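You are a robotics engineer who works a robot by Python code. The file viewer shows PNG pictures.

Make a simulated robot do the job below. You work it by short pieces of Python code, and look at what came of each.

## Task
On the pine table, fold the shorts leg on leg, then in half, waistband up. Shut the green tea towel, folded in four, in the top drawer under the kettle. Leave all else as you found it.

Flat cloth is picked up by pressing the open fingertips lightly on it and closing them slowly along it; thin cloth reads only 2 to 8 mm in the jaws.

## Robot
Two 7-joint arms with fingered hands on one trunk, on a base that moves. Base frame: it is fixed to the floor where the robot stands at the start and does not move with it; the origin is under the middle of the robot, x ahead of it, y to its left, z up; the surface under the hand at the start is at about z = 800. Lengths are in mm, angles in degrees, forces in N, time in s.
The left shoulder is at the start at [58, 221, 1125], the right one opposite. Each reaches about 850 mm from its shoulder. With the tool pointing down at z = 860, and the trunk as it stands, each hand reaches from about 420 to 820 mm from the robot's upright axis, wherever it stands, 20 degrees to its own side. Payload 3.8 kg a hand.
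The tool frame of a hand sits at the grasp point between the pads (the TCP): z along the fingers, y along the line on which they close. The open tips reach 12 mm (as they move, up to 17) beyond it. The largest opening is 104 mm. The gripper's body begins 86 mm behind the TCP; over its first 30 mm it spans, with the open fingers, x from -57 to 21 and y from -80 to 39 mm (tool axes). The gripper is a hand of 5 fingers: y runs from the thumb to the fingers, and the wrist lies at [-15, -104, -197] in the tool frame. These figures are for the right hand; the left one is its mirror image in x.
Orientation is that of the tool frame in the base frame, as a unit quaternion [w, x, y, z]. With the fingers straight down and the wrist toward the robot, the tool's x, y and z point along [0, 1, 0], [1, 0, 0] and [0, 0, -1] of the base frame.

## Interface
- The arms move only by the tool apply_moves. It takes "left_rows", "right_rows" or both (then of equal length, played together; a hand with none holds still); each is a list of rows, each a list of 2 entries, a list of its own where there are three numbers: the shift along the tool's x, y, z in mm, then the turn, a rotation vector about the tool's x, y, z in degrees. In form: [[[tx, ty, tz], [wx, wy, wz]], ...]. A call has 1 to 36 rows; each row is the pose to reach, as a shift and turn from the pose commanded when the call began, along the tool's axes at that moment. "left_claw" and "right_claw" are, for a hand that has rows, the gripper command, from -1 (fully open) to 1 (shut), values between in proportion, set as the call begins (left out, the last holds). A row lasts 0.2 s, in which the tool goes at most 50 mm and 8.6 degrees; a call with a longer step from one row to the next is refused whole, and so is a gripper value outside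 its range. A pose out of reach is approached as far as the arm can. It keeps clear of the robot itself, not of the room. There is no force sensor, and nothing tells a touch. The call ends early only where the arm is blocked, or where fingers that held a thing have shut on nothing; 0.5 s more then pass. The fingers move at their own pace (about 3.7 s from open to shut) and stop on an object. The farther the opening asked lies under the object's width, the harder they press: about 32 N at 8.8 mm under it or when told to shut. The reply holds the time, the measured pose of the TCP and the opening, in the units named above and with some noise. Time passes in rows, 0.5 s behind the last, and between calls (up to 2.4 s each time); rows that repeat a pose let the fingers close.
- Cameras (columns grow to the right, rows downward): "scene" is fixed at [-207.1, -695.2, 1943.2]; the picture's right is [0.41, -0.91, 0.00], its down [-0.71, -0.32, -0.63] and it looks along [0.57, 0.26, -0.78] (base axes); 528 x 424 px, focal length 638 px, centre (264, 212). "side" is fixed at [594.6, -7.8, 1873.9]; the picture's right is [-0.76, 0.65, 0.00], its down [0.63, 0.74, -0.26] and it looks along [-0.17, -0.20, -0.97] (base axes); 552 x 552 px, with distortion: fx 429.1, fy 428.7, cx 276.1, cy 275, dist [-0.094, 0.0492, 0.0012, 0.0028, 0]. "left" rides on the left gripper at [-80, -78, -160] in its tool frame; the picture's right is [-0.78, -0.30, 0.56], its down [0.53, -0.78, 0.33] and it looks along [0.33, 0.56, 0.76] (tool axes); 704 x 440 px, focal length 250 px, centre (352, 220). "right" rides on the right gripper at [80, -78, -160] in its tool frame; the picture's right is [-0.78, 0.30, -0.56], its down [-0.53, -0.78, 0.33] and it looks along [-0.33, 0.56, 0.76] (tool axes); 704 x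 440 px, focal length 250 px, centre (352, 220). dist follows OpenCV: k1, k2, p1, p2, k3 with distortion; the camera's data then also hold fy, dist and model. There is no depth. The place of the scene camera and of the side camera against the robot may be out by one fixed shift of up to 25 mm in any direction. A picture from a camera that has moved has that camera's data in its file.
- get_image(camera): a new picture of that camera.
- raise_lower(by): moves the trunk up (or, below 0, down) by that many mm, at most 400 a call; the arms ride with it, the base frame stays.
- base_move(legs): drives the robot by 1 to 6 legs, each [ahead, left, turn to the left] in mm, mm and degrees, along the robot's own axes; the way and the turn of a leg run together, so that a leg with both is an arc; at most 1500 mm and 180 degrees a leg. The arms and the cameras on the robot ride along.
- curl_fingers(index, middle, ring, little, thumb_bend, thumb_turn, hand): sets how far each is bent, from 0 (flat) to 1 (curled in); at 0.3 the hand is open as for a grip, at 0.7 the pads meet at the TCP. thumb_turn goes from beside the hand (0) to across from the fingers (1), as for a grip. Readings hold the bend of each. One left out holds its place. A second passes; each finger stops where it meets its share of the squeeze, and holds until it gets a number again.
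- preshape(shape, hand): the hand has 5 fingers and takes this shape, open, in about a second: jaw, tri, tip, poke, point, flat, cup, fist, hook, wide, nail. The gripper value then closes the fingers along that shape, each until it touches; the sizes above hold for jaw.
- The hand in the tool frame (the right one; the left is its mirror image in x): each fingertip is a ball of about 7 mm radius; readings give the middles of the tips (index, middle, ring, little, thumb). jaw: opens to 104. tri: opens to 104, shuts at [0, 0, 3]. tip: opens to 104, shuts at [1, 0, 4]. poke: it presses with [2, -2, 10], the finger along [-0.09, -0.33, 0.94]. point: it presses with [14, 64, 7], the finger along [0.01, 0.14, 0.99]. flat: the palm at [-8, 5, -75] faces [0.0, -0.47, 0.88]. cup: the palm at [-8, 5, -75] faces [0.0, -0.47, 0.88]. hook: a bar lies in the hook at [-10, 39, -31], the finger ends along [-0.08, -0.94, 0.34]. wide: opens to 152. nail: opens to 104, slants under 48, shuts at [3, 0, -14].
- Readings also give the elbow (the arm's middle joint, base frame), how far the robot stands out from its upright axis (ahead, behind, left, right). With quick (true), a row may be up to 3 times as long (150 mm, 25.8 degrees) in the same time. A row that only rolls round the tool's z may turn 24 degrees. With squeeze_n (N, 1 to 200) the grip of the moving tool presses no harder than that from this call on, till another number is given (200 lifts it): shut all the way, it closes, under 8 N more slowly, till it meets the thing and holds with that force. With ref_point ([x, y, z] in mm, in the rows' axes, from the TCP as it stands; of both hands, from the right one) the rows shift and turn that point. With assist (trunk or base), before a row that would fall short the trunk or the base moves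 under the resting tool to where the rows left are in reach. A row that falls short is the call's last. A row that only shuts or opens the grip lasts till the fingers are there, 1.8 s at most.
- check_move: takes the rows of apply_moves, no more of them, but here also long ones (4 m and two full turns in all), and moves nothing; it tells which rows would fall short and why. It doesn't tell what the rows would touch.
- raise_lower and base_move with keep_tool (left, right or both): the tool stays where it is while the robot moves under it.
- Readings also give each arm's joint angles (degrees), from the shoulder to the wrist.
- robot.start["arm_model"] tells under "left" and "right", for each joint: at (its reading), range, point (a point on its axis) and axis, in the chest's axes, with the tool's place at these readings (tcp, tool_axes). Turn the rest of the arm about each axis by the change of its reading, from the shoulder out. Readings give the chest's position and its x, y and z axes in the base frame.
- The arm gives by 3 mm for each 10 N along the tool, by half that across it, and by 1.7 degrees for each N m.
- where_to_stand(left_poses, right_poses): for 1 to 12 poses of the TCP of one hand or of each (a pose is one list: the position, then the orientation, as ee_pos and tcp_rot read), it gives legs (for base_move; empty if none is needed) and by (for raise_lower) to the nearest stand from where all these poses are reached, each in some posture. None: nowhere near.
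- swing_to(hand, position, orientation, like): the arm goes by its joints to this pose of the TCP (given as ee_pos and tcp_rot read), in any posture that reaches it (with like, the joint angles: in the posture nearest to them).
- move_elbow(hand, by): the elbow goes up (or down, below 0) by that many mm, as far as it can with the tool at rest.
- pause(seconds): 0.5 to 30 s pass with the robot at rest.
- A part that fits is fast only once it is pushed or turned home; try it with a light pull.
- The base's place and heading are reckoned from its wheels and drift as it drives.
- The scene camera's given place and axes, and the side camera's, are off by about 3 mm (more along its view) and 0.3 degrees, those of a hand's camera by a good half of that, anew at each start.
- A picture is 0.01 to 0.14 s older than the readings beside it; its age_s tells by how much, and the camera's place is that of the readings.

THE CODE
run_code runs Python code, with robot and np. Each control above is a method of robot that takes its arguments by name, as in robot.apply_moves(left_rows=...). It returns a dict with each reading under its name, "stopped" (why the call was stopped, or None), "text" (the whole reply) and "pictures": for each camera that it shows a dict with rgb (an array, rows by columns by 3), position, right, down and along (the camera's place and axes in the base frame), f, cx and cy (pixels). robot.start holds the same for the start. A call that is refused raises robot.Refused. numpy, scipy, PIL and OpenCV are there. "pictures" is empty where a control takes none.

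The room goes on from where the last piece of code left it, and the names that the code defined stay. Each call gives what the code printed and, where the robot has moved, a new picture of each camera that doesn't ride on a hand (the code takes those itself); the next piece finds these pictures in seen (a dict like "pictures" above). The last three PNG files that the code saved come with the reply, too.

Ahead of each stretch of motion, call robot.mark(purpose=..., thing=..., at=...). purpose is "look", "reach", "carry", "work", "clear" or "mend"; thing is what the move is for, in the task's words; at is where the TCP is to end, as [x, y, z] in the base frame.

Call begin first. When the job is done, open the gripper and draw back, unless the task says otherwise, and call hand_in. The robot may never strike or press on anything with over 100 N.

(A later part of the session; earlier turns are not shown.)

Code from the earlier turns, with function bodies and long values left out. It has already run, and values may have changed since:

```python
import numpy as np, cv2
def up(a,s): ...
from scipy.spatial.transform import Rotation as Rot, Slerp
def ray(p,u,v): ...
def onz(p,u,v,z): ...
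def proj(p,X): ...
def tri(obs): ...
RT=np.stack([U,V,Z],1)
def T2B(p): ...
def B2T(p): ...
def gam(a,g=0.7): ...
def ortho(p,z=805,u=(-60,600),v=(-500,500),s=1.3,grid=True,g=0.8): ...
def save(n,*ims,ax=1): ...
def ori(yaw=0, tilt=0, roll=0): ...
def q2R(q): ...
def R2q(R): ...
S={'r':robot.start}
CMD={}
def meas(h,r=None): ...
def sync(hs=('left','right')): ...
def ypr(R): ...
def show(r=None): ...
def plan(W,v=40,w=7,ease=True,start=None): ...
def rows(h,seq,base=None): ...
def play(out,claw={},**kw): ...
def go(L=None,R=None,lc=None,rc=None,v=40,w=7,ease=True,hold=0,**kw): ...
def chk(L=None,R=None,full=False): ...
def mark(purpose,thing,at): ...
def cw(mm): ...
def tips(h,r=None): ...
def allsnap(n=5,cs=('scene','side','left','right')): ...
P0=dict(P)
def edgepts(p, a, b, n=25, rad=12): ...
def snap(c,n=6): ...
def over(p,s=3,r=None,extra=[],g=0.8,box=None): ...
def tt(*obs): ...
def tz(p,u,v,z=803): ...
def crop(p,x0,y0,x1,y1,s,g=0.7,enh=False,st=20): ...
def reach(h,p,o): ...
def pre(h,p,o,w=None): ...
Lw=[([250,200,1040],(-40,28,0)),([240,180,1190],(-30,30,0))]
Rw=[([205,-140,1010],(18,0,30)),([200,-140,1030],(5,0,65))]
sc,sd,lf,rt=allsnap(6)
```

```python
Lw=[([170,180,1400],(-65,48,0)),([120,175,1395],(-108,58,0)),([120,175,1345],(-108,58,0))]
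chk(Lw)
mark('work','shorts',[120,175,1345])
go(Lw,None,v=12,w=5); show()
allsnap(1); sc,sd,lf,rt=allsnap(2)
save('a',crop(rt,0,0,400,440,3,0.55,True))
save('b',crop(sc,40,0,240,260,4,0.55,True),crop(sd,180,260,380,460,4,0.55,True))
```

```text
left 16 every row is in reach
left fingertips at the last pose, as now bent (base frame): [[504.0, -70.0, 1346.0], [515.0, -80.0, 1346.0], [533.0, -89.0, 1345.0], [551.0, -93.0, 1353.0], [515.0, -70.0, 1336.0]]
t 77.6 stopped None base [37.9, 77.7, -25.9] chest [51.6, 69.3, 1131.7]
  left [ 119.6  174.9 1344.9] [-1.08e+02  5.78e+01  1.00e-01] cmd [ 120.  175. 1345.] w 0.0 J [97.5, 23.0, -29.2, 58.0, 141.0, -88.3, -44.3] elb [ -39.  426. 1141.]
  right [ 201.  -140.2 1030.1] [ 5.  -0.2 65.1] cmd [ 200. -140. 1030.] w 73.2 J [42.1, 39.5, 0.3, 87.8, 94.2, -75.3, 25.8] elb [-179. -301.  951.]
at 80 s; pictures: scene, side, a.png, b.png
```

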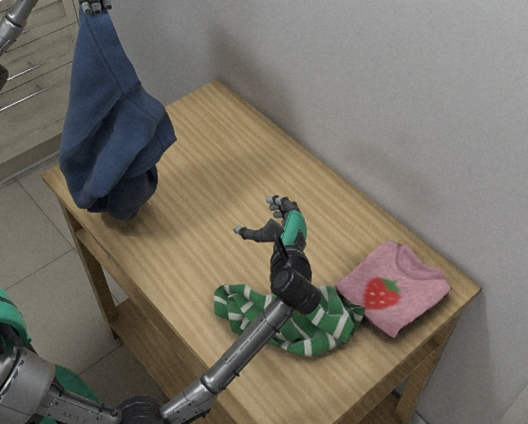

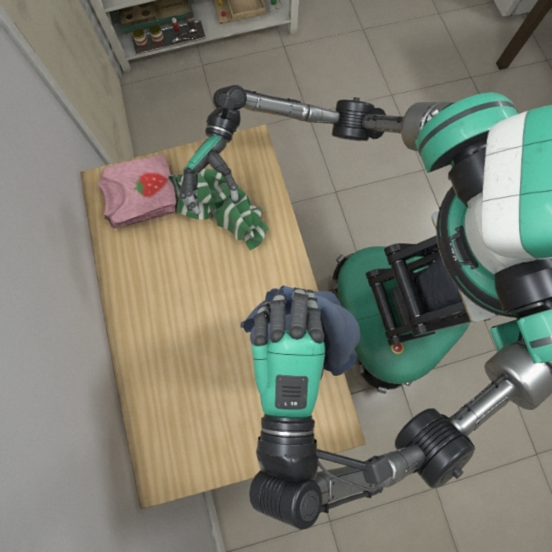

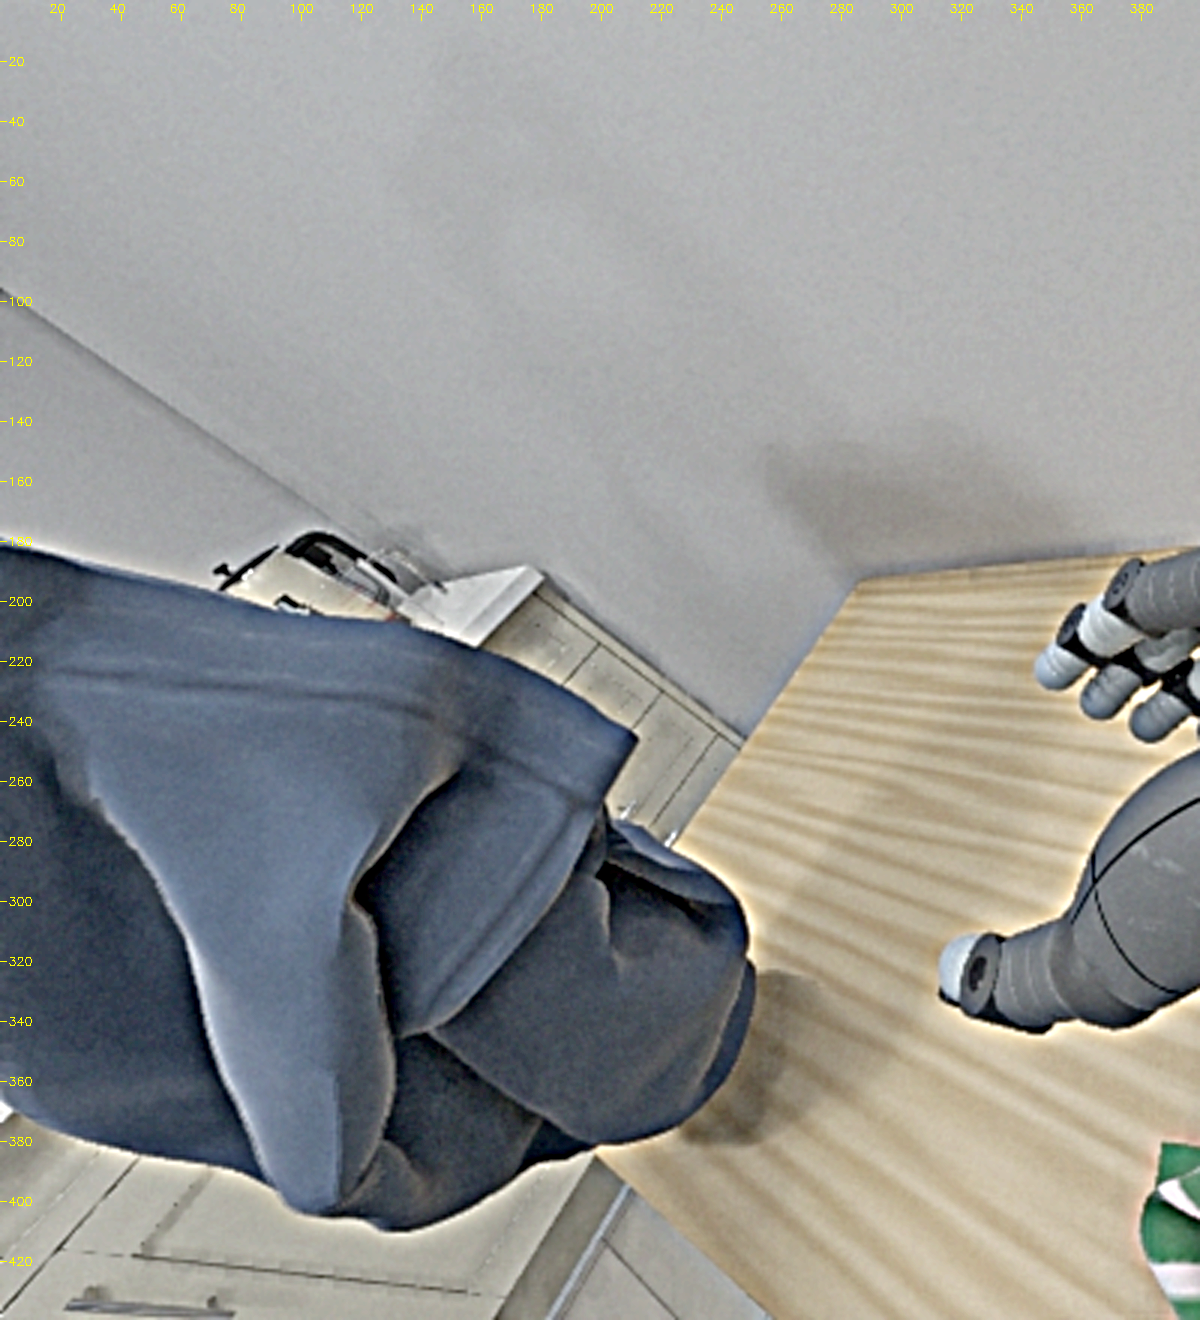

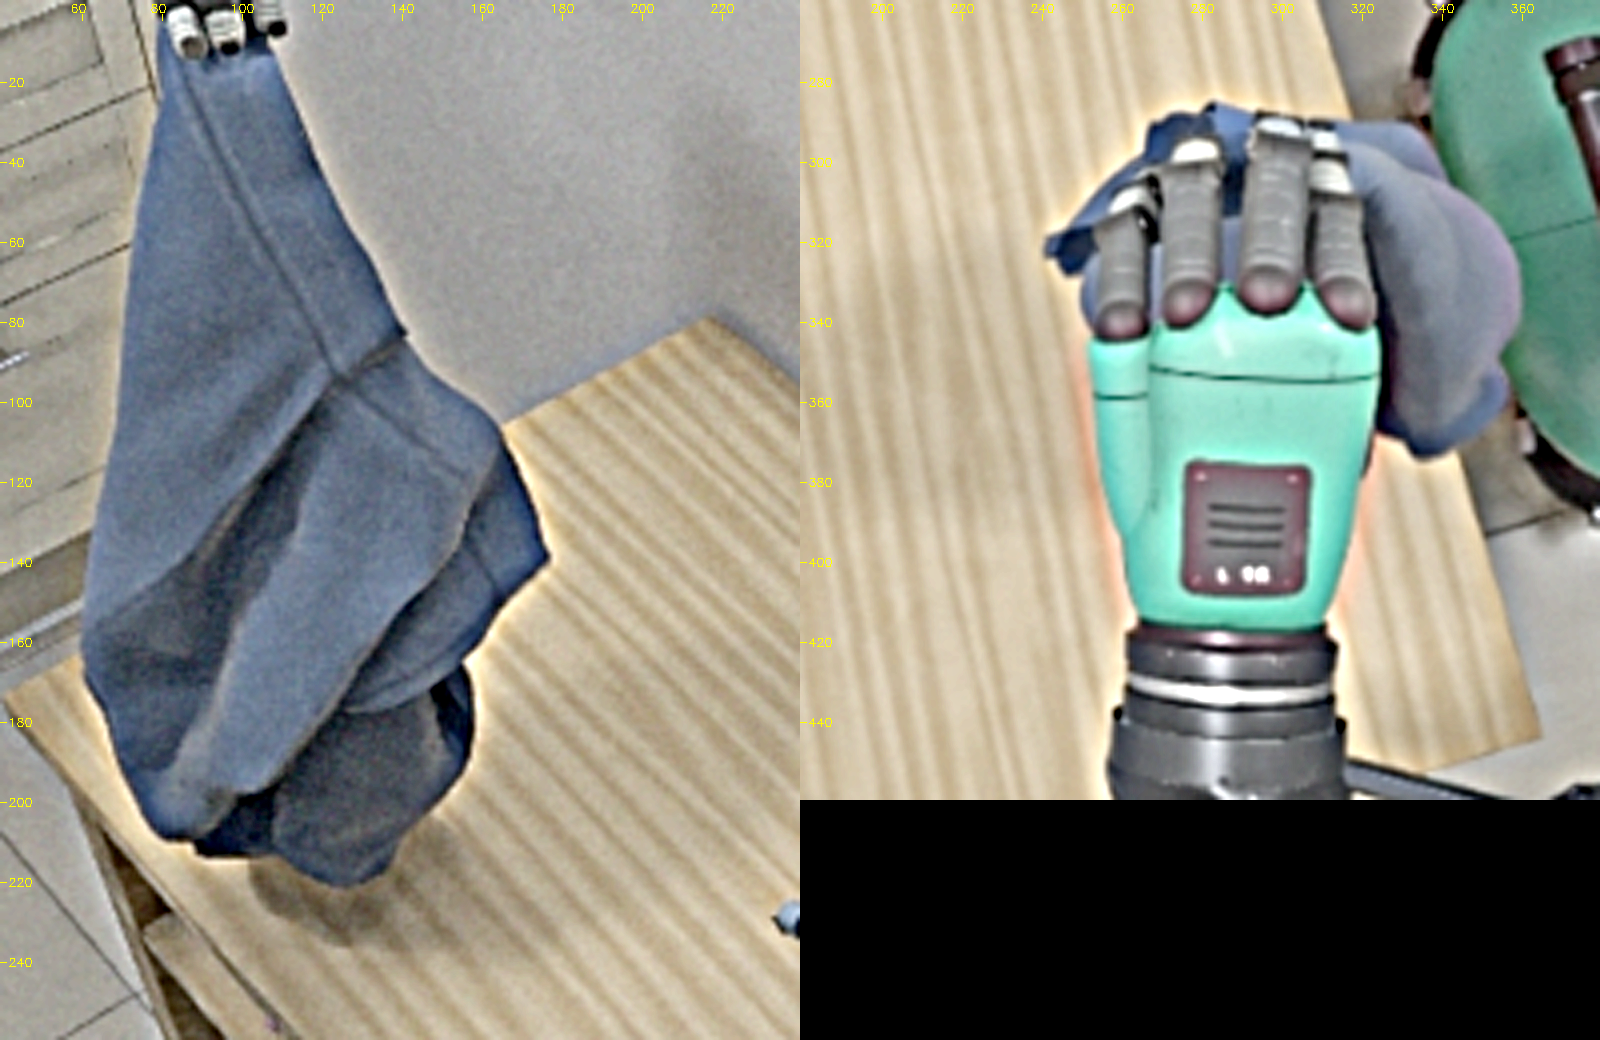

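```python
sc,sd,lf,rt=allsnap(3)
save('a',crop(rt,90,190,250,360,5,0.5,True,10),crop(sc,110,70,200,200,6.5,0.5,True,10))
save('b',crop(sd,225,270,300,345,8,0.55,True,10))
```

```text
at 83 s; pictures: a.png, b.png
```

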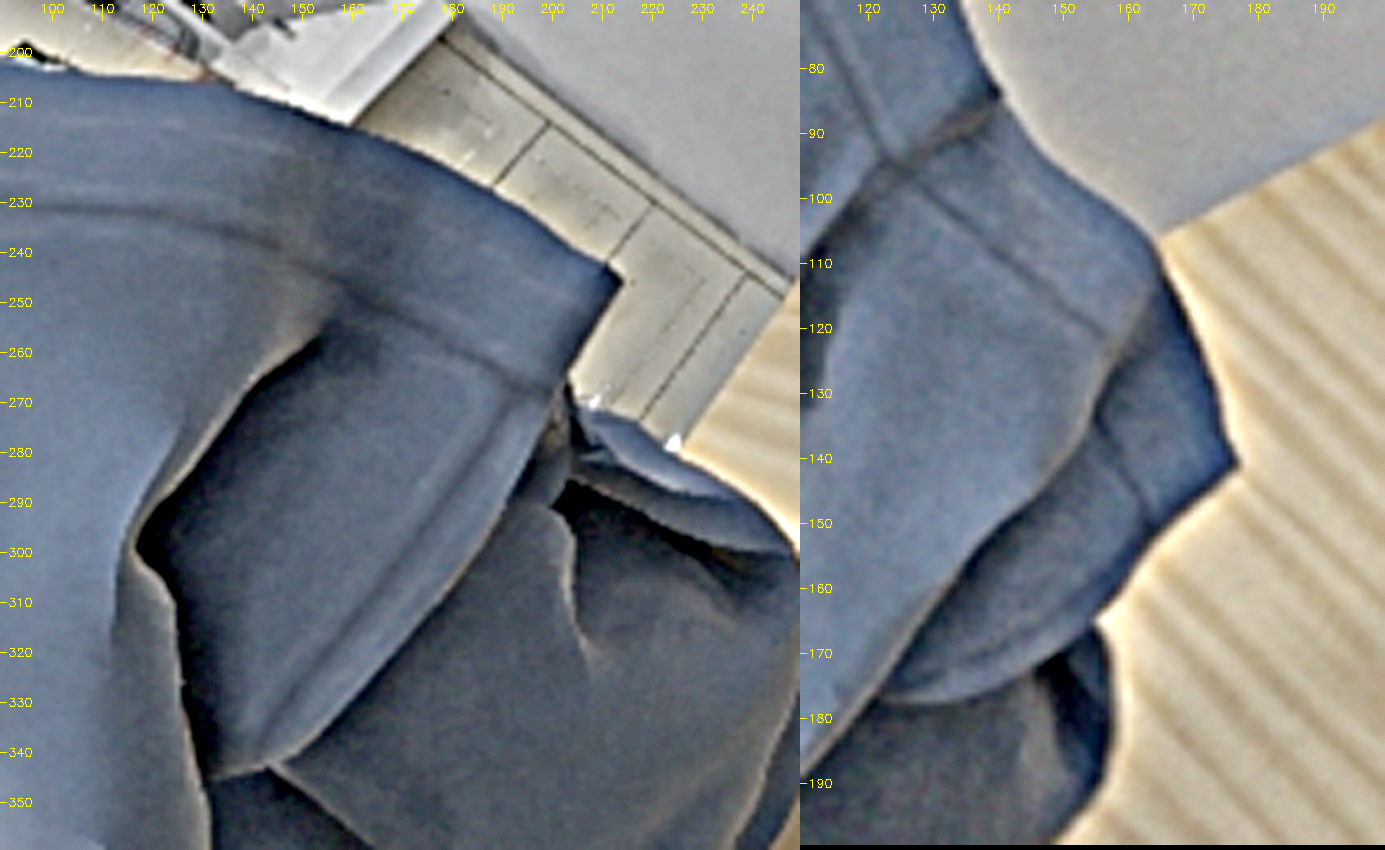

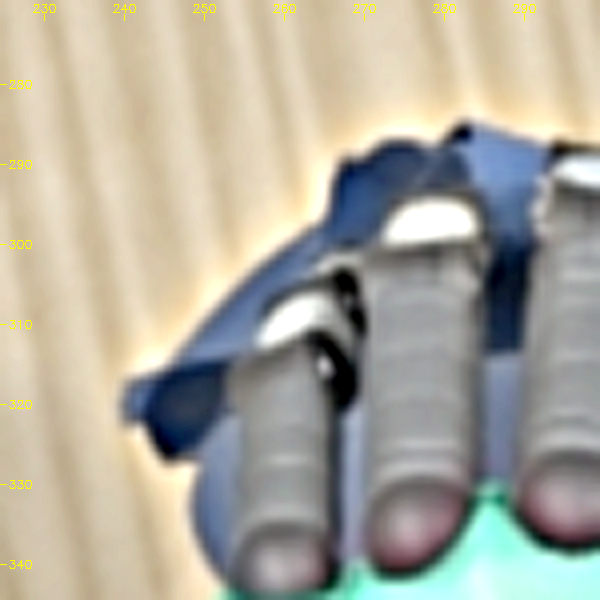

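```python
print('tip',tt((sc,177,141),(rt,213.5,245.5),(sd,240.5,318.5)))
print('junction',tt((sc,163.5,149.5),(rt,200,269)))
print('top ridge',tt((sc,164.5,107),(rt,150,213)))
print('band ridge',tt((sc,158,122),(rt,148,241)))
print('seam low',tt((sc,126,176),(rt,141,340)))
for o in [(90,0,0),(90,0,25),(85,0,35),(80,20,40),(70,30,50),(90,30,30)]: print(o,reach('right',[200,150,1040],o))
```

```text
tip (array([ 213.2,  120.1, 1020.9]), [5.9, 4.8, 2.5])
junction (array([ 183.4,  137.2, 1005.5]), [4.4, 4.4])
top ridge (array([ 211.1,  152.3, 1097. ]), [2.4, 2.4])
band ridge (array([ 182.1,  139.9, 1080.2]), [5.4, 5.4])
seam low (array([  82.3,  114.7, 1018.7]), [2.4, 2.4])
(90, 0, 0) every row is in reach
(90, 0, 25) right hand would fall short: row 12, 13 (row 12: the arm is stretched; short by 23.0 mm and 7.0 degrees; no clear posture reaches the last pose from here; it does with the base 100.0 mm ahead and 0.0 to the left; it does with the tool turned by [9.0, -27.0, -9
(85, 0, 35) right hand would fall short: row 10, 11, 12 (row 10: the arm is stretched; short by 10.0 mm and 3.0 degrees; no clear posture reaches the last pose from here; it does with the base 100.0 mm ahead and 0.0 to the left; it does with the tool turned by [5.0, -27.0
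(80, 20, 40) right hand would fall short: row 10, 11 (row 10: the arm is stretched; short by 10.0 mm and 3.0 degrees; the last pose is in reach with the trunk moved by -100.0 mm; with assist the robot looks for a place from which the rows are in reach)
(70, 30, 50) right hand would fall short: row 10 (row 10: the arm is stretched; short by 7.0 mm and 2.0 degrees; the last pose is in reach with the trunk moved by -150.0 mm; with assist the robot looks for a place from which the rows are in reach)
(90, 30, 30) right hand would fall short: row 11, 12 (row 11: the arm is stretched; short by 14.0 mm and 4.0 degrees; the last pose is in reach with the trunk moved by -50.0 mm; with assist the robot looks for a place from which the rows are in reach)
at 83 s; pictures: scene, side
```

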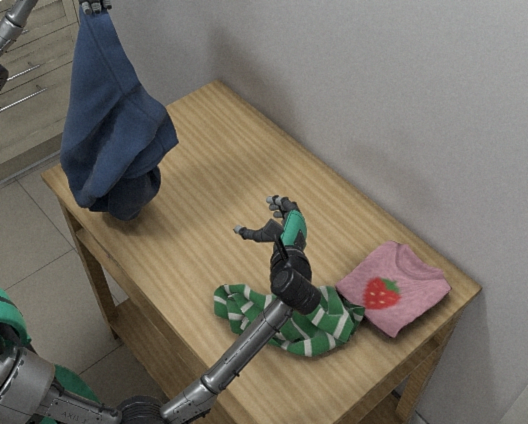

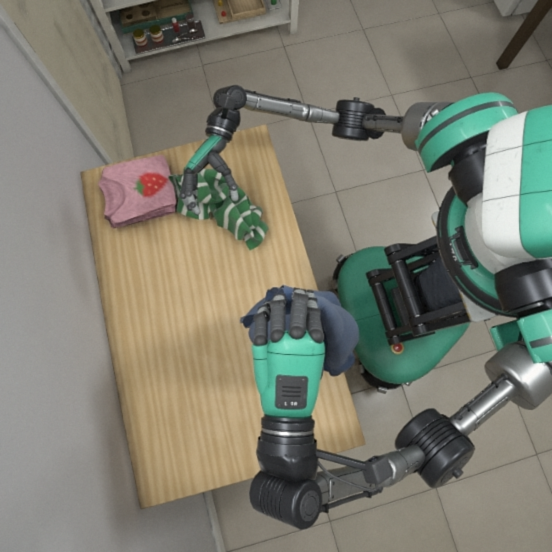

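```python
o=(35,0,88)
Rw=[([235,-20,1033],(25,0,82)),([232,65,1036],o)]
chk(None,Rw+[([190,132,1036],o)])
mark('reach','shorts',[190,132,1036])
go(None,Rw,v=35); show()
rt0=rt
sc,sd,lf,rt=allsnap(3)
save('a',crop(rt,150,130,450,400,3.4,0.5,True,20),crop(sc,110,70,240,220,5,0.5,True,10))
```

```text
right 9 every row is in reach
right fingertips at the last pose, as now bent (base frame): [[600.0, -127.0, 1042.0], [601.0, -127.0, 1025.0], [601.0, -132.0, 1009.0], [605.0, -145.0, 995.0], [517.0, -143.0, 1036.0]]
t 85.1 stopped None base [37.9, 77.7, -25.9] chest [51.7, 69.4, 1131.7]
  left [ 119.9  174.7 1345. ] [-108.    57.9    0.2] cmd [ 120.  175. 1345.] w 0.0 J [97.5, 23.0, -29.3, 57.9, 141.0, -88.3, -44.3] elb [ -39.  426. 1142.]
  right [ 232.8   64.9 1035.9] [35.   0.  88.2] cmd [ 232.   65. 1036.] w 73.2 J [65.7, 9.5, -12.5, 47.0, 103.8, -86.6, 10.8] elb [ -67. -159.  988.]
at 87 s; pictures: scene, side, a.png
```

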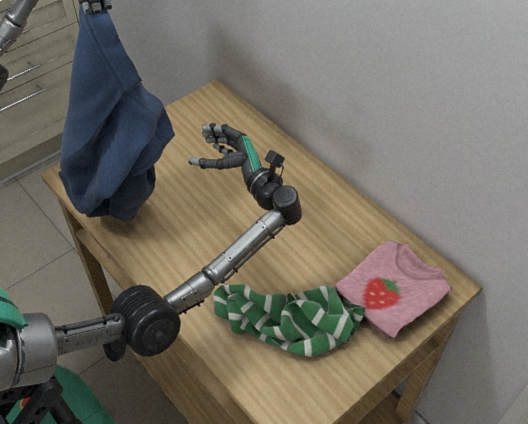

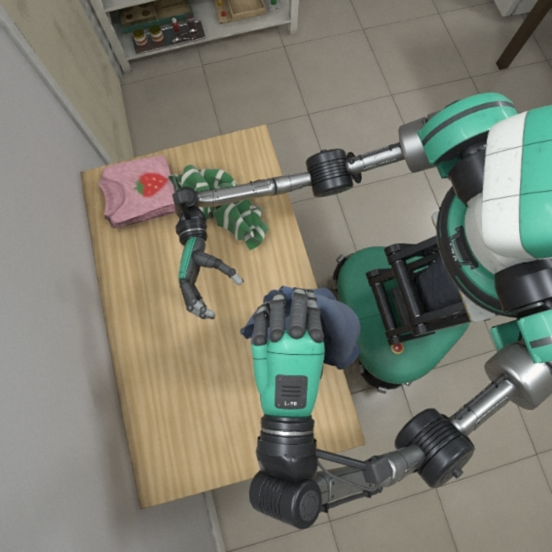

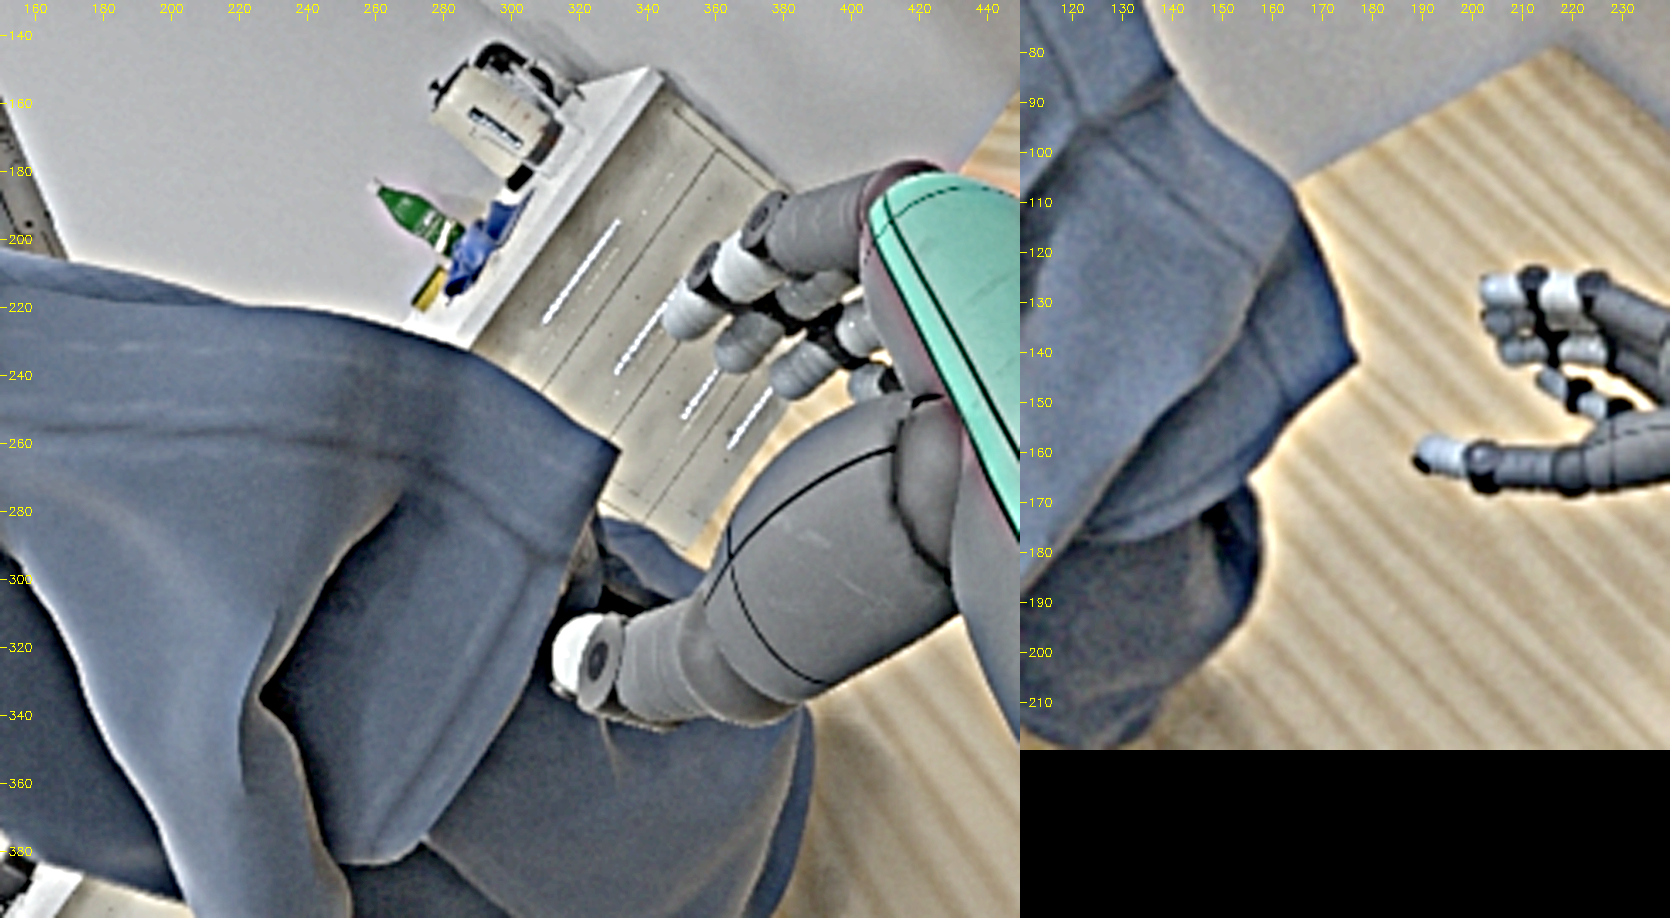

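```python
print('tip',tt((sc,177,141),(rt,332,262),(rt0,213.5,245.5)), tt((rt,332,262),(sd,240.5,318.5)))
print('junction',tt((sc,163.5,149.5),(rt,315,296),(rt0,200,269)))
print('band ridge',tt((rt,262,263),(rt0,148,241)))
print('seam low',tt((rt,264,380),(rt0,141,340)))
print('ridge low',tt((rt,225,335),(rt0,117,299)))
```

```text
tip (array([ 217.3,  132.6, 1015.2]), [1.4, 3.9, 4.6]) (array([ 216.3,  119. , 1025. ]), [3.6, 3.6])
junction (array([ 180.4,  129.9, 1012. ]), [4.7, 2.6, 5.6])
band ridge (array([ 177.9,  144.8, 1076.2]), [0.3, 0.3])
seam low (array([  78.5,  128.8, 1009.1]), [1.9, 1.9])
ridge low (array([ 108.5,  124.2, 1066.1]), [2.5, 2.5])
at 87 s; pictures: none, as the robot has not moved
```

```python
go(None,[([208,112,1036],(37,0,88)),([188,136,1036],(38,0,88))],v=25); show()
r1=snap('right',1)
mark('work','shorts',[188,136,1036])
go(None,[(None,)],rc=1,ease=False,hold=1); show(); print(S['r']['right_fingertips'])
sc,sd,lf,rt=allsnap(3)
save('a',crop(r1,200,160,450,380,2.6,0.5,True,20),crop(rt,200,160,450,380,2.6,0.5,True,20),crop(sc,110,70,220,220,4,0.5,True,10))
```

```text
t 88.6 stopped None base [37.9, 77.7, -25.9] chest [51.7, 69.5, 1131.5]
  left [ 119.8  174.6 1345. ] [-108.    57.9    0.2] cmd [ 120.  175. 1345.] w 0.0 J [97.6, 23.0, -29.3, 57.9, 141.0, -88.3, -44.3] elb [ -39.  426. 1142.]
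  right [ 188.7  136.3 1036.3] [37.8  0.  88. ] cmd [ 188.  136. 1036.] w 73.2 J [58.0, 8.4, -20.1, 63.5, 105.9, -78.3, 17.5] elb [ -87. -149.  954.]
t 92.5 stopped None base [37.9, 77.7, -25.9] chest [51.8, 69.4, 1131.5]
  left [ 120.   174.7 1345.1] [-108.    57.9    0.2] cmd [ 120.  175. 1345.] w 0.0 J [97.6, 23.0, -29.3, 57.9, 141.0, -88.3, -44.3] elb [ -39.  426. 1142.]
  right [ 189.   136.  1036.2] [37.8  0.  88. ] cmd [ 188.  136. 1036.] w 0.0 J [58.1, 8.4, -20.0, 63.4, 105.9, -78.3, 17.5] elb [ -87. -149.  954.]
[[7.2, 2.4, 4.1], [-10.9, -0.1, 4.5], [-26.4, -0.7, -0.3], [-42.4, 2.2, -12.5], [0.9, -8.6, 2.5]]
at 94 s; pictures: scene, side, a.png
```

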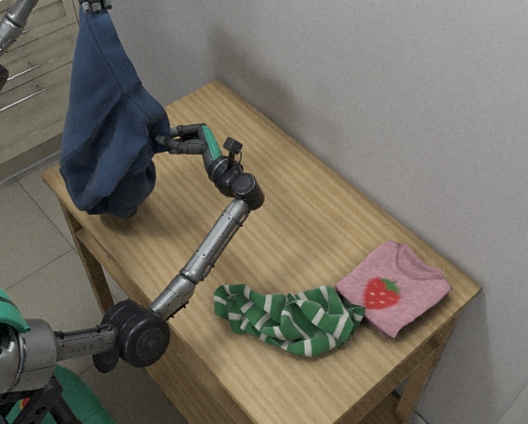

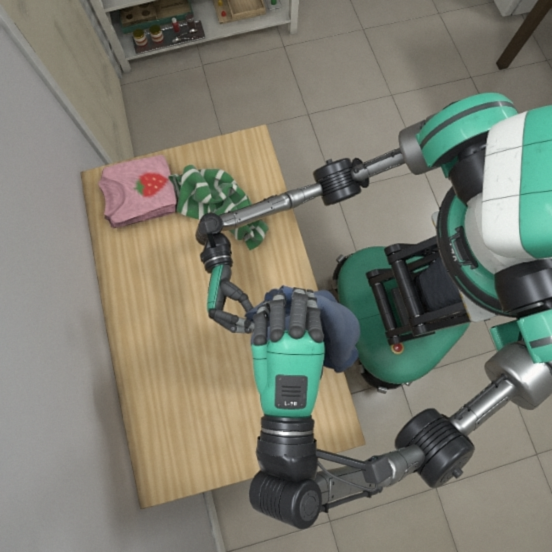

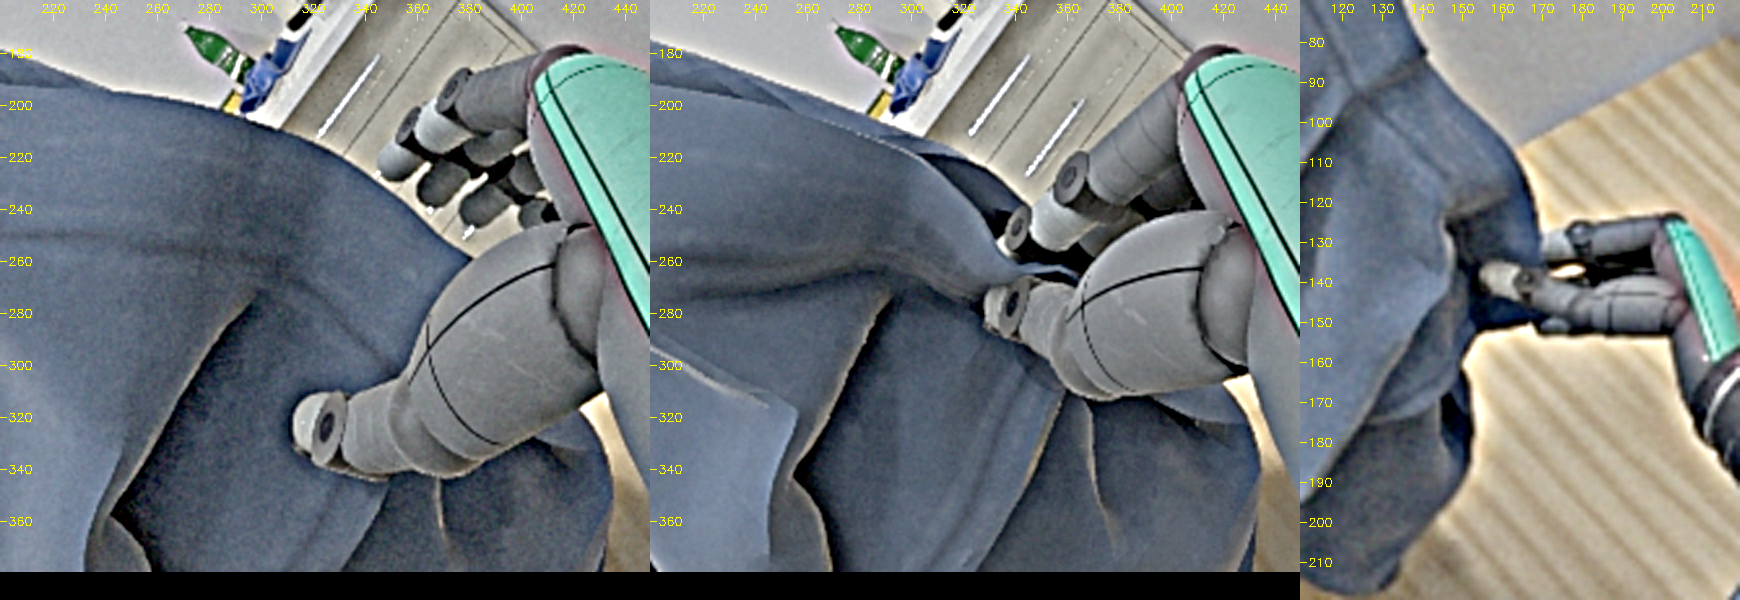

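```python
def pose(p,o): return T2B(p).round(1).tolist()+R2q(RT@ori(*o))
Lp=[pose([110,385,1260],(-90,25,0)),pose([110,0,835],(-80,0,0)),pose([40,390,815],(0,0,0)),pose([500,390,830],(0,35,0))]
Rp=[pose([430,385,1260],(45,40,0)),pose([430,0,835],(50,30,0)),pose([110,0,815],(0,0,0))]
r=robot.where_to_stand(left_poses=Lp,right_poses=Rp); print(r['text'])
save('a',crop(sd,320,220,480,400,5,0.6),crop(P0['right'],0,280,120,440,5,0.6))
for z in (100,200,300): print(z,tz(sd,336.5,290,z),tz(sd,341,260,z),tz(sd,362,368,z))
for z in (400,500,600,700): print(z,tz(sd,367,274,z),tz(sd,386,340,z))
```

```text
legs: None
by: None
100 [-175.6  -53.4  100. ] [-235.1 -175.   100. ] [-176.9  285.4  100. ]
200 [-155.5  -35.3  200. ] [-211.6 -150.   200. ] [-156.7  284.5  200. ]
300 [-135.4  -17.1  300. ] [-188.2 -125.   300. ] [-136.5  283.5  300. ]
400 [-238.2  -25.2  400. ] [-226.   215.5  400. ]
500 [-209.8   -5.3  500. ] [-198.3  219.1  500. ]
600 [-181.3   14.6  600. ] [-170.7  222.7  600. ]
700 [-152.9   34.5  700. ] [-143.1  226.2  700. ]
at 94 s; pictures: scene, side, a.png
```

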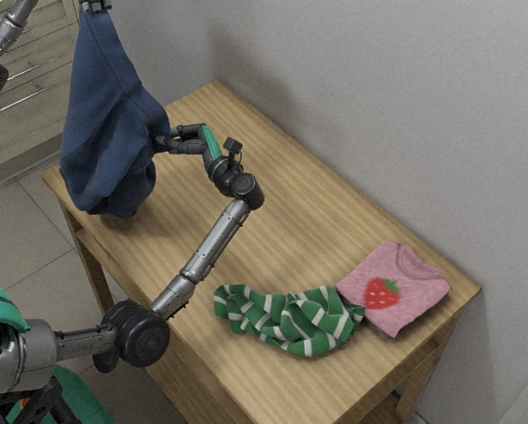

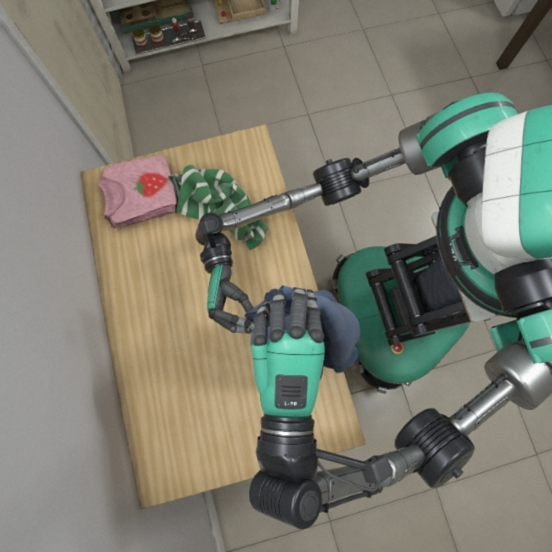

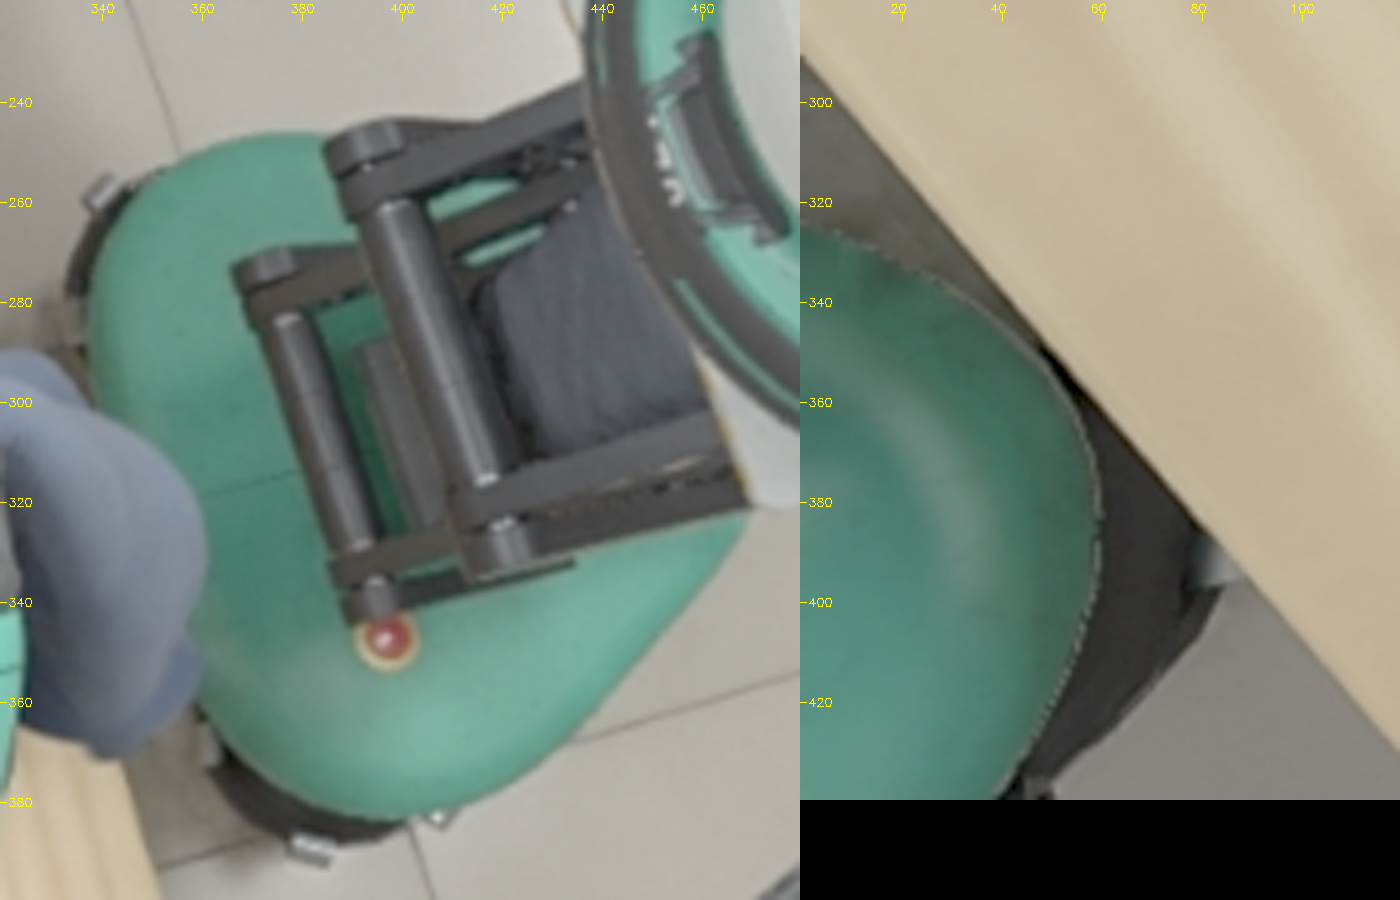

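```python
AM=robot.start['arm_model']
def fk(h,q):
    m=AM[h]; R=np.eye(3); t=np.zeros(3); axs=[]; pts=[]
    for i in range(7):
        a=np.array(m['axis'][i]);a=a/np.linalg.norm(a); p=np.array(m['point'][i])
        axs.append(R@a); pts.append(R@p+t)
        Ri=Rot.from_rotvec(a*np.radians(q[i]-m['at'][i])).as_matrix()
        t=t+R@(p-Ri@p); R=R@Ri
    return R@np.array(m['tcp'])+t, R@np.array(m['tool_axes']).T, np.array(axs),np.array(pts)
def chest(r=None):
    r=r or S['r']; A=np.array(r['chest axes']); return np.array(r['chest position']),A.T
def ik(h,p,o,q0=None,d=(0,0,0),it=150):
    C,A=chest(); C=C+RT@np.array(d,float)
    if abs(A[2,0]+0.166)>0.1 and A[2,0]>0.1: A=A.T
    pt=A.T@(T2B(p)-C); Rt=A.T@RT@(o if np.shape(o)==(3,3) else ori(*o))
    lim=np.array(AM[h]['range'],float); q=np.array(q0 if q0 is not None else S['r'][h+'_joint angles'],float)
    mid=lim.mean(1); half=(lim[:,1]-lim[:,0])/2
    for k in range(it):
        x,R,ax,ps=fk(h,q); e=np.r_[(pt-x)/300,Rot.from_matrix(Rt@R.T).as_rotvec()]
        Jm=np.vstack([np.cross(ax,x-ps).T/300,ax.T]); n=np.linalg.norm(e)
        if n>0.2: e*=0.2/n
        Jp=Jm.T@np.linalg.inv(Jm@Jm.T+1e-3*np.eye(6))
        g=-((q-mid)/half)**5*0.15*(k<it-20)
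        q=np.clip(q+np.degrees(Jp@e+(np.eye(7)-Jp@Jm)@g),lim[:,0]+2,lim[:,1]-2)
    x,R,ax,ps=fk(h,q)
    return q.round(),round(np.linalg.norm(pt-x),1),round(np.degrees(Rot.from_matrix(Rt@R.T).magnitude()),1),B2T(C+A@ps[3]).round()
C,A=chest(); print(A)
for h in('left','right'):
    x,R,_,_=fk(h,S['r'][h+'_joint angles']); print(h,B2T(C+A@x),B2T(C+A.T@x),meas(h)[0])
```

```text
[[ 8.896e-01  4.316e-01  1.496e-01]
 [-4.257e-01  9.020e-01 -7.150e-02]
 [-1.658e-01 -1.000e-04  9.862e-01]]
left [ 119.40143029  174.78259823 1345.50118541] [-184.91213342  467.28891226 1477.20530864] [ 119.9681241   174.71579551 1345.1       ]
right [ 189.16460572  135.72458986 1036.72638785] [ -36.12097217  555.33545119 1209.16778504] [ 188.95724707  136.00209108 1036.2       ]
at 94 s; pictures: none, as the robot has not moved
```

```python
def ik(h,p,o,q0=None,d=(0,0,0),it=150):
    C,A=chest(); C=C+RT@np.array(d,float)
    pt=A.T@(T2B(p)-C); Rt=A.T@RT@(o if np.shape(o)==(3,3) else ori(*o))
    lim=np.array(AM[h]['range'],float); q=np.array(q0 if q0 is not None else S['r'][h+'_joint angles'],float)
    mid=lim.mean(1); half=(lim[:,1]-lim[:,0])/2
    for k in range(it):
        x,R,ax,ps=fk(h,q); e=np.r_[(pt-x)/300,Rot.from_matrix(Rt@R.T).as_rotvec()]
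        Jm=np.vstack([np.cross(ax,x-ps).T/300,ax.T]); n=np.linalg.norm(e)
        if n>0.2: e*=0.2/n
        Jp=Jm.T@np.linalg.inv(Jm@Jm.T+1e-3*np.eye(6))
        g=-((q-mid)/half)**5*0.15*(k<it-20)
        q=np.clip(q+np.degrees(Jp@e+(np.eye(7)-Jp@Jm)@g),lim[:,0]+2,lim[:,1]-2)
    x,R,ax,ps=fk(h,q)
    return q.round(),round(float(np.linalg.norm(pt-x)),1),round(float(np.degrees(Rot.from_matrix(Rt@R.T).magnitude())),1),B2T(C+A@ps[3]).round()
def iks(h,seq,d=(0,0,0)):
    q=None
    for p,o in seq:
        q,e,a,el=ik(h,p,o,q,d); print(h,p,o if np.shape(o)!=(3,3) else ypr(o),q,'err',e,a,'elbow',el)
d=(110,110,0)
iks('left',[([110,385,1260],(-90,40,0)),([110,385,1260],(-90,25,0)),([110,200,1050],(-85,20,0)),([110,0,835],(-80,10,0)),([110,0,835],(-65,10,0)),([40,390,815],(0,0,0)),([40,390,815],(-30,0,0)),([500,390,830],(0,35,0))],d)
iks('right',[([430,385,1260],(45,40,0)),([430,385,1260],(30,40,20)),([430,200,1050],(45,35,0)),([430,0,835],(50,30,0)),([430,0,835],(35,30,0)),([110,0,815],(0,0,0)),([435,0,830],(0,25,0))],d)
```

```text
left [110, 385, 1260] (-90, 40, 0) [ 69.  44.  -1. 105. 127. -91. -19.] err 0.0 0.0 elbow [  -4.  637. 1045.]
left [110, 385, 1260] (-90, 25, 0) [ 87.  52. -21. 100. 131. -95. -21.] err 0.0 0.0 elbow [ -12.  660. 1112.]
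left [110, 200, 1050] (-85, 20, 0) [ 70.  45. -44. 127.  97. -65. -11.] err 0.0 0.0 elbow [  -0.  629. 1034.]
left [110, 0, 835] (-80, 10, 0) [ 65.  10. -77. 100.  54. -54.   4.] err 0.0 0.0 elbow [ 40. 458. 964.]
left [110, 0, 835] (-65, 10, 0) [ 63.   9. -79. 105.  36. -59.  27.] err 0.0 0.0 elbow [ 35. 454. 957.]
left [40, 390, 815] (0, 0, 0) [ 30.  87. -59. 142.  15. -76.  86.] err 160.8 20.3 elbow [-173.  729. 1094.]
left [40, 390, 815] (-30, 0, 0) [ 28. 100. -53. 142.  28. -42.  57.] err 133.1 15.0 elbow [-193.  731. 1157.]
left [500, 390, 830] (0, 35, 0) [ 53.  25. -45.  70.  -8. -34.  57.] err 0.0 0.0 elbow [  1. 540. 942.]
right [430, 385, 1260] (45, 40, 0) [112.  -3. -63.  43.  77. -40.   1.] err 0.0 0.0 elbow [  69.   36. 1200.]
right [430, 385, 1260] (30, 40, 20) [110.  -1. -62.  45.  79. -37.  14.] err 0.0 0.0 elbow [  73.   26. 1190.]
right [430, 200, 1050] (45, 35, 0) [ 80.  29. -55.  79.  76. -38.  -8.] err 0.0 0.0 elbow [  42. -129. 1051.]
right [430, 0, 835] (50, 30, 0) [ 53.  25. -16.  54.  88. -59. -69.] err 0.0 0.0 elbow [  -7. -121.  951.]
right [430, 0, 835] (35, 30, 0) [ 43.  27. -17.  72.  74. -44. -45.] err 0.0 0.0 elbow [ -44. -133.  923.]
right [110, 0, 815] (0, 0, 0) [  2.  67. -17. 142.  26. -74.  58.] err 23.0 3.0 elbow [-205. -269. 1001.]
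right [435, 0, 830] (0, 25, 0) [ 46.  32. -36.  85.  11. -46.  39.] err 0.0 0.0 elbow [ -44. -145.  931.]
at 94 s; pictures: none, as the robot has not moved
```

```python
d=(75,110,0)
iks('left',[([115,370,1260],(-90,35,0)),([115,0,835],(-80,10,0)),([60,390,815],(-60,-10,0)),([60,390,815],(-60,0,0)),([60,390,815],(-45,-20,0)),([500,390,830],(0,35,0)),([500,390,830],(-30,35,0))],d)
iks('right',[([435,370,1260],(30,40,20)),([435,370,1260],(25,50,10)),([435,0,835],(35,30,0)),([115,0,815],(0,0,0)),([115,0,815],(30,0,0)),([435,0,830],(0,25,0))],d)
```

```text
left [115, 370, 1260] (-90, 35, 0) [ 80.  44. -14.  96. 126. -92. -24.] err 0.0 0.0 elbow [ -25.  634. 1079.]
left [115, 0, 835] (-80, 10, 0) [ 66.   8. -74.  92.  60. -53.  -3.] err 0.0 0.0 elbow [ 10. 450. 972.]
left [60, 390, 815] (-60, -10, 0) [ 52.  76. -61. 134.  72. -58.  -3.] err 0.0 0.0 elbow [-161.  716. 1065.]
left [60, 390, 815] (-60, 0, 0) [ 42.  84. -55. 136.  76. -42. -10.] err 0.0 0.0 elbow [-193.  727. 1089.]
left [60, 390, 815] (-45, -20, 0) [ 60.  69. -67. 133.  66. -73.  18.] err 0.0 0.0 elbow [-127.  700. 1051.]
left [500, 390, 830] (0, 35, 0) [ 62.  21. -50.  56.  -7. -28.  60.] err 0.0 0.0 elbow [ -6. 518. 967.]
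left [500, 390, 830] (-30, 35, 0) [ 80.  24. -87.  34.  -9.  19.  88.] err 0.0 0.0 elbow [  24.  530. 1034.]
right [435, 370, 1260] (30, 40, 20) [116. -16. -45.  11.  87. -39. -17.] err 1.5 0.2 elbow [  13.   93. 1222.]
right [435, 370, 1260] (25, 50, 10) [109.  -1. -69.  49.  49. -29.  38.] err 0.0 0.0 elbow [  39.   24. 1185.]
right [435, 0, 835] (35, 30, 0) [ 56.  28. -29.  56.  86. -39. -53.] err 0.0 0.0 elbow [ -40. -129.  960.]
right [115, 0, 815] (0, 0, 0) [ 24.  69. -36. 138.  30. -72.  60.] err 0.0 0.0 elbow [-197. -270. 1015.]
right [115, 0, 815] (30, 0, 0) [ 27.  79. -38. 132.  55. -48.  24.] err 0.0 0.0 elbow [-207. -286. 1062.]
right [435, 0, 830] (0, 25, 0) [ 53.  29. -41.  75.  13. -42.  38.] err 0.0 0.0 elbow [ -51. -130.  948.]
at 94 s; pictures: none, as the robot has not moved
```

```python
d=(75,140,0)
iks('left',[([115,-20,835],(-80,10,0))],d); iks('right',[([430,400,1260],(30,45,10)),([430,-20,835],(50,25,0))],d)
mark('carry','shorts',[430,400,1265])
r=robot.base_move(legs=[[72,141,0]]); S['r']=r; sync(); show()
L0,R0_=CMD['left'][0].copy(),CMD['right'][0].copy()
Lw=[];Rw=[]
Le=np.array([115,400,1265.]); d0=R0_-L0; d1=np.array([315,0,0.])
for s,lo,ro in[(0.33,(-104,52,0),(38,12,66)),(0.66,(-98,45,0),(35,28,40)),(1,(-92,38,0),(30,45,12))]:
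    l=L0+(Le-L0)*s; l[2]=L0[2]+(Le[2]-L0[2])*s**2
    dd=d0*(1-s)+d1*s; dd*=313/np.linalg.norm(dd)
    Lw.append((l,lo)); Rw.append((l+dd,ro))
print(Lw,Rw); chk(Lw,Rw)
```

```text
left [115, -20, 835] (-80, 10, 0) [ 71.  -0. -79.  82.  61. -49.  -1.] err 0.0 0.0 elbow [ 19. 434. 992.]
right [430, 400, 1260] (30, 45, 10) [110.  -3. -65.  42.  68. -32.  17.] err 0.0 0.0 elbow [  36.   65. 1192.]
right [430, -20, 835] (50, 25, 0) [ 78.  19. -14.  12.  84. -65. -87.] err 2.0 0.2 elbow [  21.  -64. 1050.]
t 95.8 stopped None base [162.2, 167.1, -25.9] chest [176.8, 162.4, 1131.6]
  left [ 194.9  309.2 1345.4] [-108.2   57.8    0.2] cmd [ 194.9  309.2 1345.4] w 0.0 J [97.6, 23.0, -29.3, 57.9, 141.0, -88.3, -44.3] elb [  37.  562. 1142.]
  right [ 263.9  270.5 1036.6] [37.6 -0.  88.1] cmd [ 263.9  270.5 1036.6] w 0.0 J [58.1, 8.4, -20.0, 63.4, 105.9, -78.3, 17.5] elb [-12. -12. 954.]
[(array([ 168.54075428,  339.1908443 , 1336.64444   ]), (-104, 52, 0)), (array([ 142.16993501,  369.14162248, 1310.37776   ]), (-98, 45, 0)), (array([ 115.,  400., 1265.]), (-92, 38, 0))] [(array([ 351.46142341,  307.59635869, 1084.630914  ]), (38, 12, 66)), (array([ 426.81171911,  352.94736775, 1181.20422998]), (35, 28, 40)), (array([ 428.,  400., 1265.]), (30, 45, 12))]
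left 5 every row is in reach
left fingertips at the last pose, as now bent (base frame): [[595.0, 135.0, 1263.0], [609.0, 129.0, 1264.0], [628.0, 124.0, 1264.0], [645.0, 123.0, 1275.0], [606.0, 141.0, 1256.0]]
right 15 right hand would fall short: row 5, 6, 7, 8, 9, 10, 11 (row 5: the arm is stretched; short by 24.0 mm and 5.0 degrees; another posture of the arm reaches the last pose; with assist the robot looks for a place from which the rows are in reach)
right fingertips at the last pose, as now bent (base frame): [[891.0, 14.0, 1266.0], [893.0, -3.0, 1261.0], [894.0, -19.0, 1261.0], [891.0, -38.0, 1269.0], [883.0, 8.0, 1257.0]]
at 96 s; pictures: scene, side
```

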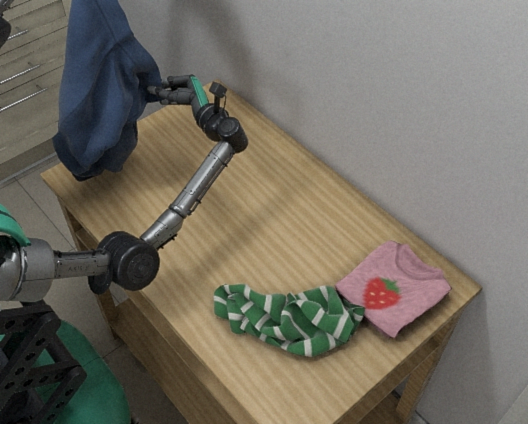

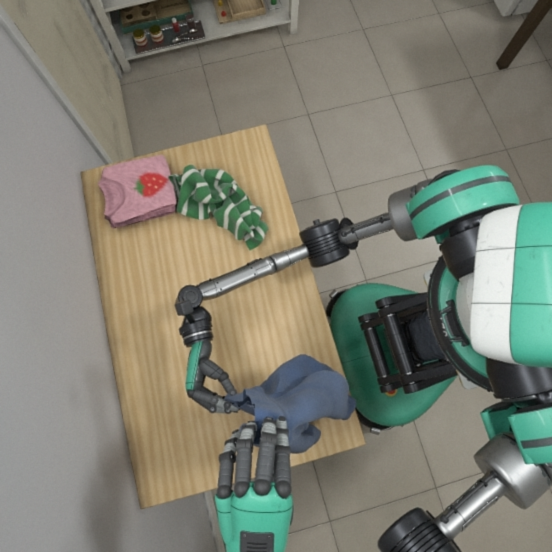

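```python
Rw=[(Rw[0][0],(22,25,52)),(Rw[1][0],(22,42,22)),(Rw[2][0],(30,45,10))]
out=plan({'left':Lw,'right':Rw},v=22,w=6)
r=robot.check_move(left_rows=rows('left',out['left']),right_rows=rows('right',out['right'])); print(r['text'])
print([round(np.linalg.norm(a[0]-b[0])) for a,b in zip(out['left'],out['right'])])
if 'short' not in r['text']:
    mark('work','shorts',[428,400,1265])
    play(out); show()
    allsnap(1); sc,sd,lf,rt=allsnap(2)
    save('a',crop(rt,0,150,500,440,1.8,0.55),crop(lf,250,100,704,440,1.8,0.55))
    save('b',crop(sc,40,0,260,220,4,0.55,True),crop(sd,60,330,380,552,3,0.55,True))
```

```text
every row is in reach
left fingertips at the last pose, as now bent (base frame): [[595.0, 134.0, 1264.0], [609.0, 129.0, 1264.0], [628.0, 124.0, 1264.0], [645.0, 123.0, 1275.0], [606.0, 141.0, 1256.0]]
right fingertips at the last pose, as now bent (base frame): [[891.0, 14.0, 1266.0], [893.0, -3.0, 1261.0], [893.0, -20.0, 1262.0], [890.0, -38.0, 1270.0], [883.0, 8.0, 1257.0]]
[320, 321, 320, 319, 318, 316, 314, 313, 313, 313, 314, 315, 316, 316, 313, 309, 306, 307, 310, 313]
STOPPED stopped in row 16 (right hand): the arm was blocked; the commanded pose is now the measured one
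t 102.3 stopped stopped in row 16 (right hand): the arm was blocked; the commanded pose is now the measured one base [162.1, 167.0, -25.9] chest [177.5, 161.9, 1131.2]
  left [ 150.7  361.2 1317.4] [-99.3  46.4   0.1] cmd [ 150.7  361.2 1317.4] w 0.0 J [92.2, 38.3, -27.3, 78.9, 137.2, -86.4, -34.6] elb [   3.  632. 1121.]
  right [ 418.2  342.7 1156.8] [21.6 38.1 29.7] cmd [ 418.2  342.7 1156.8] w 0.0 J [85.7, 5.6, -43.0, 61.2, 62.5, -40.3, 13.5] elb [  41.   10. 1076.]
at 104 s; pictures: scene, side, a.png, b.png
```

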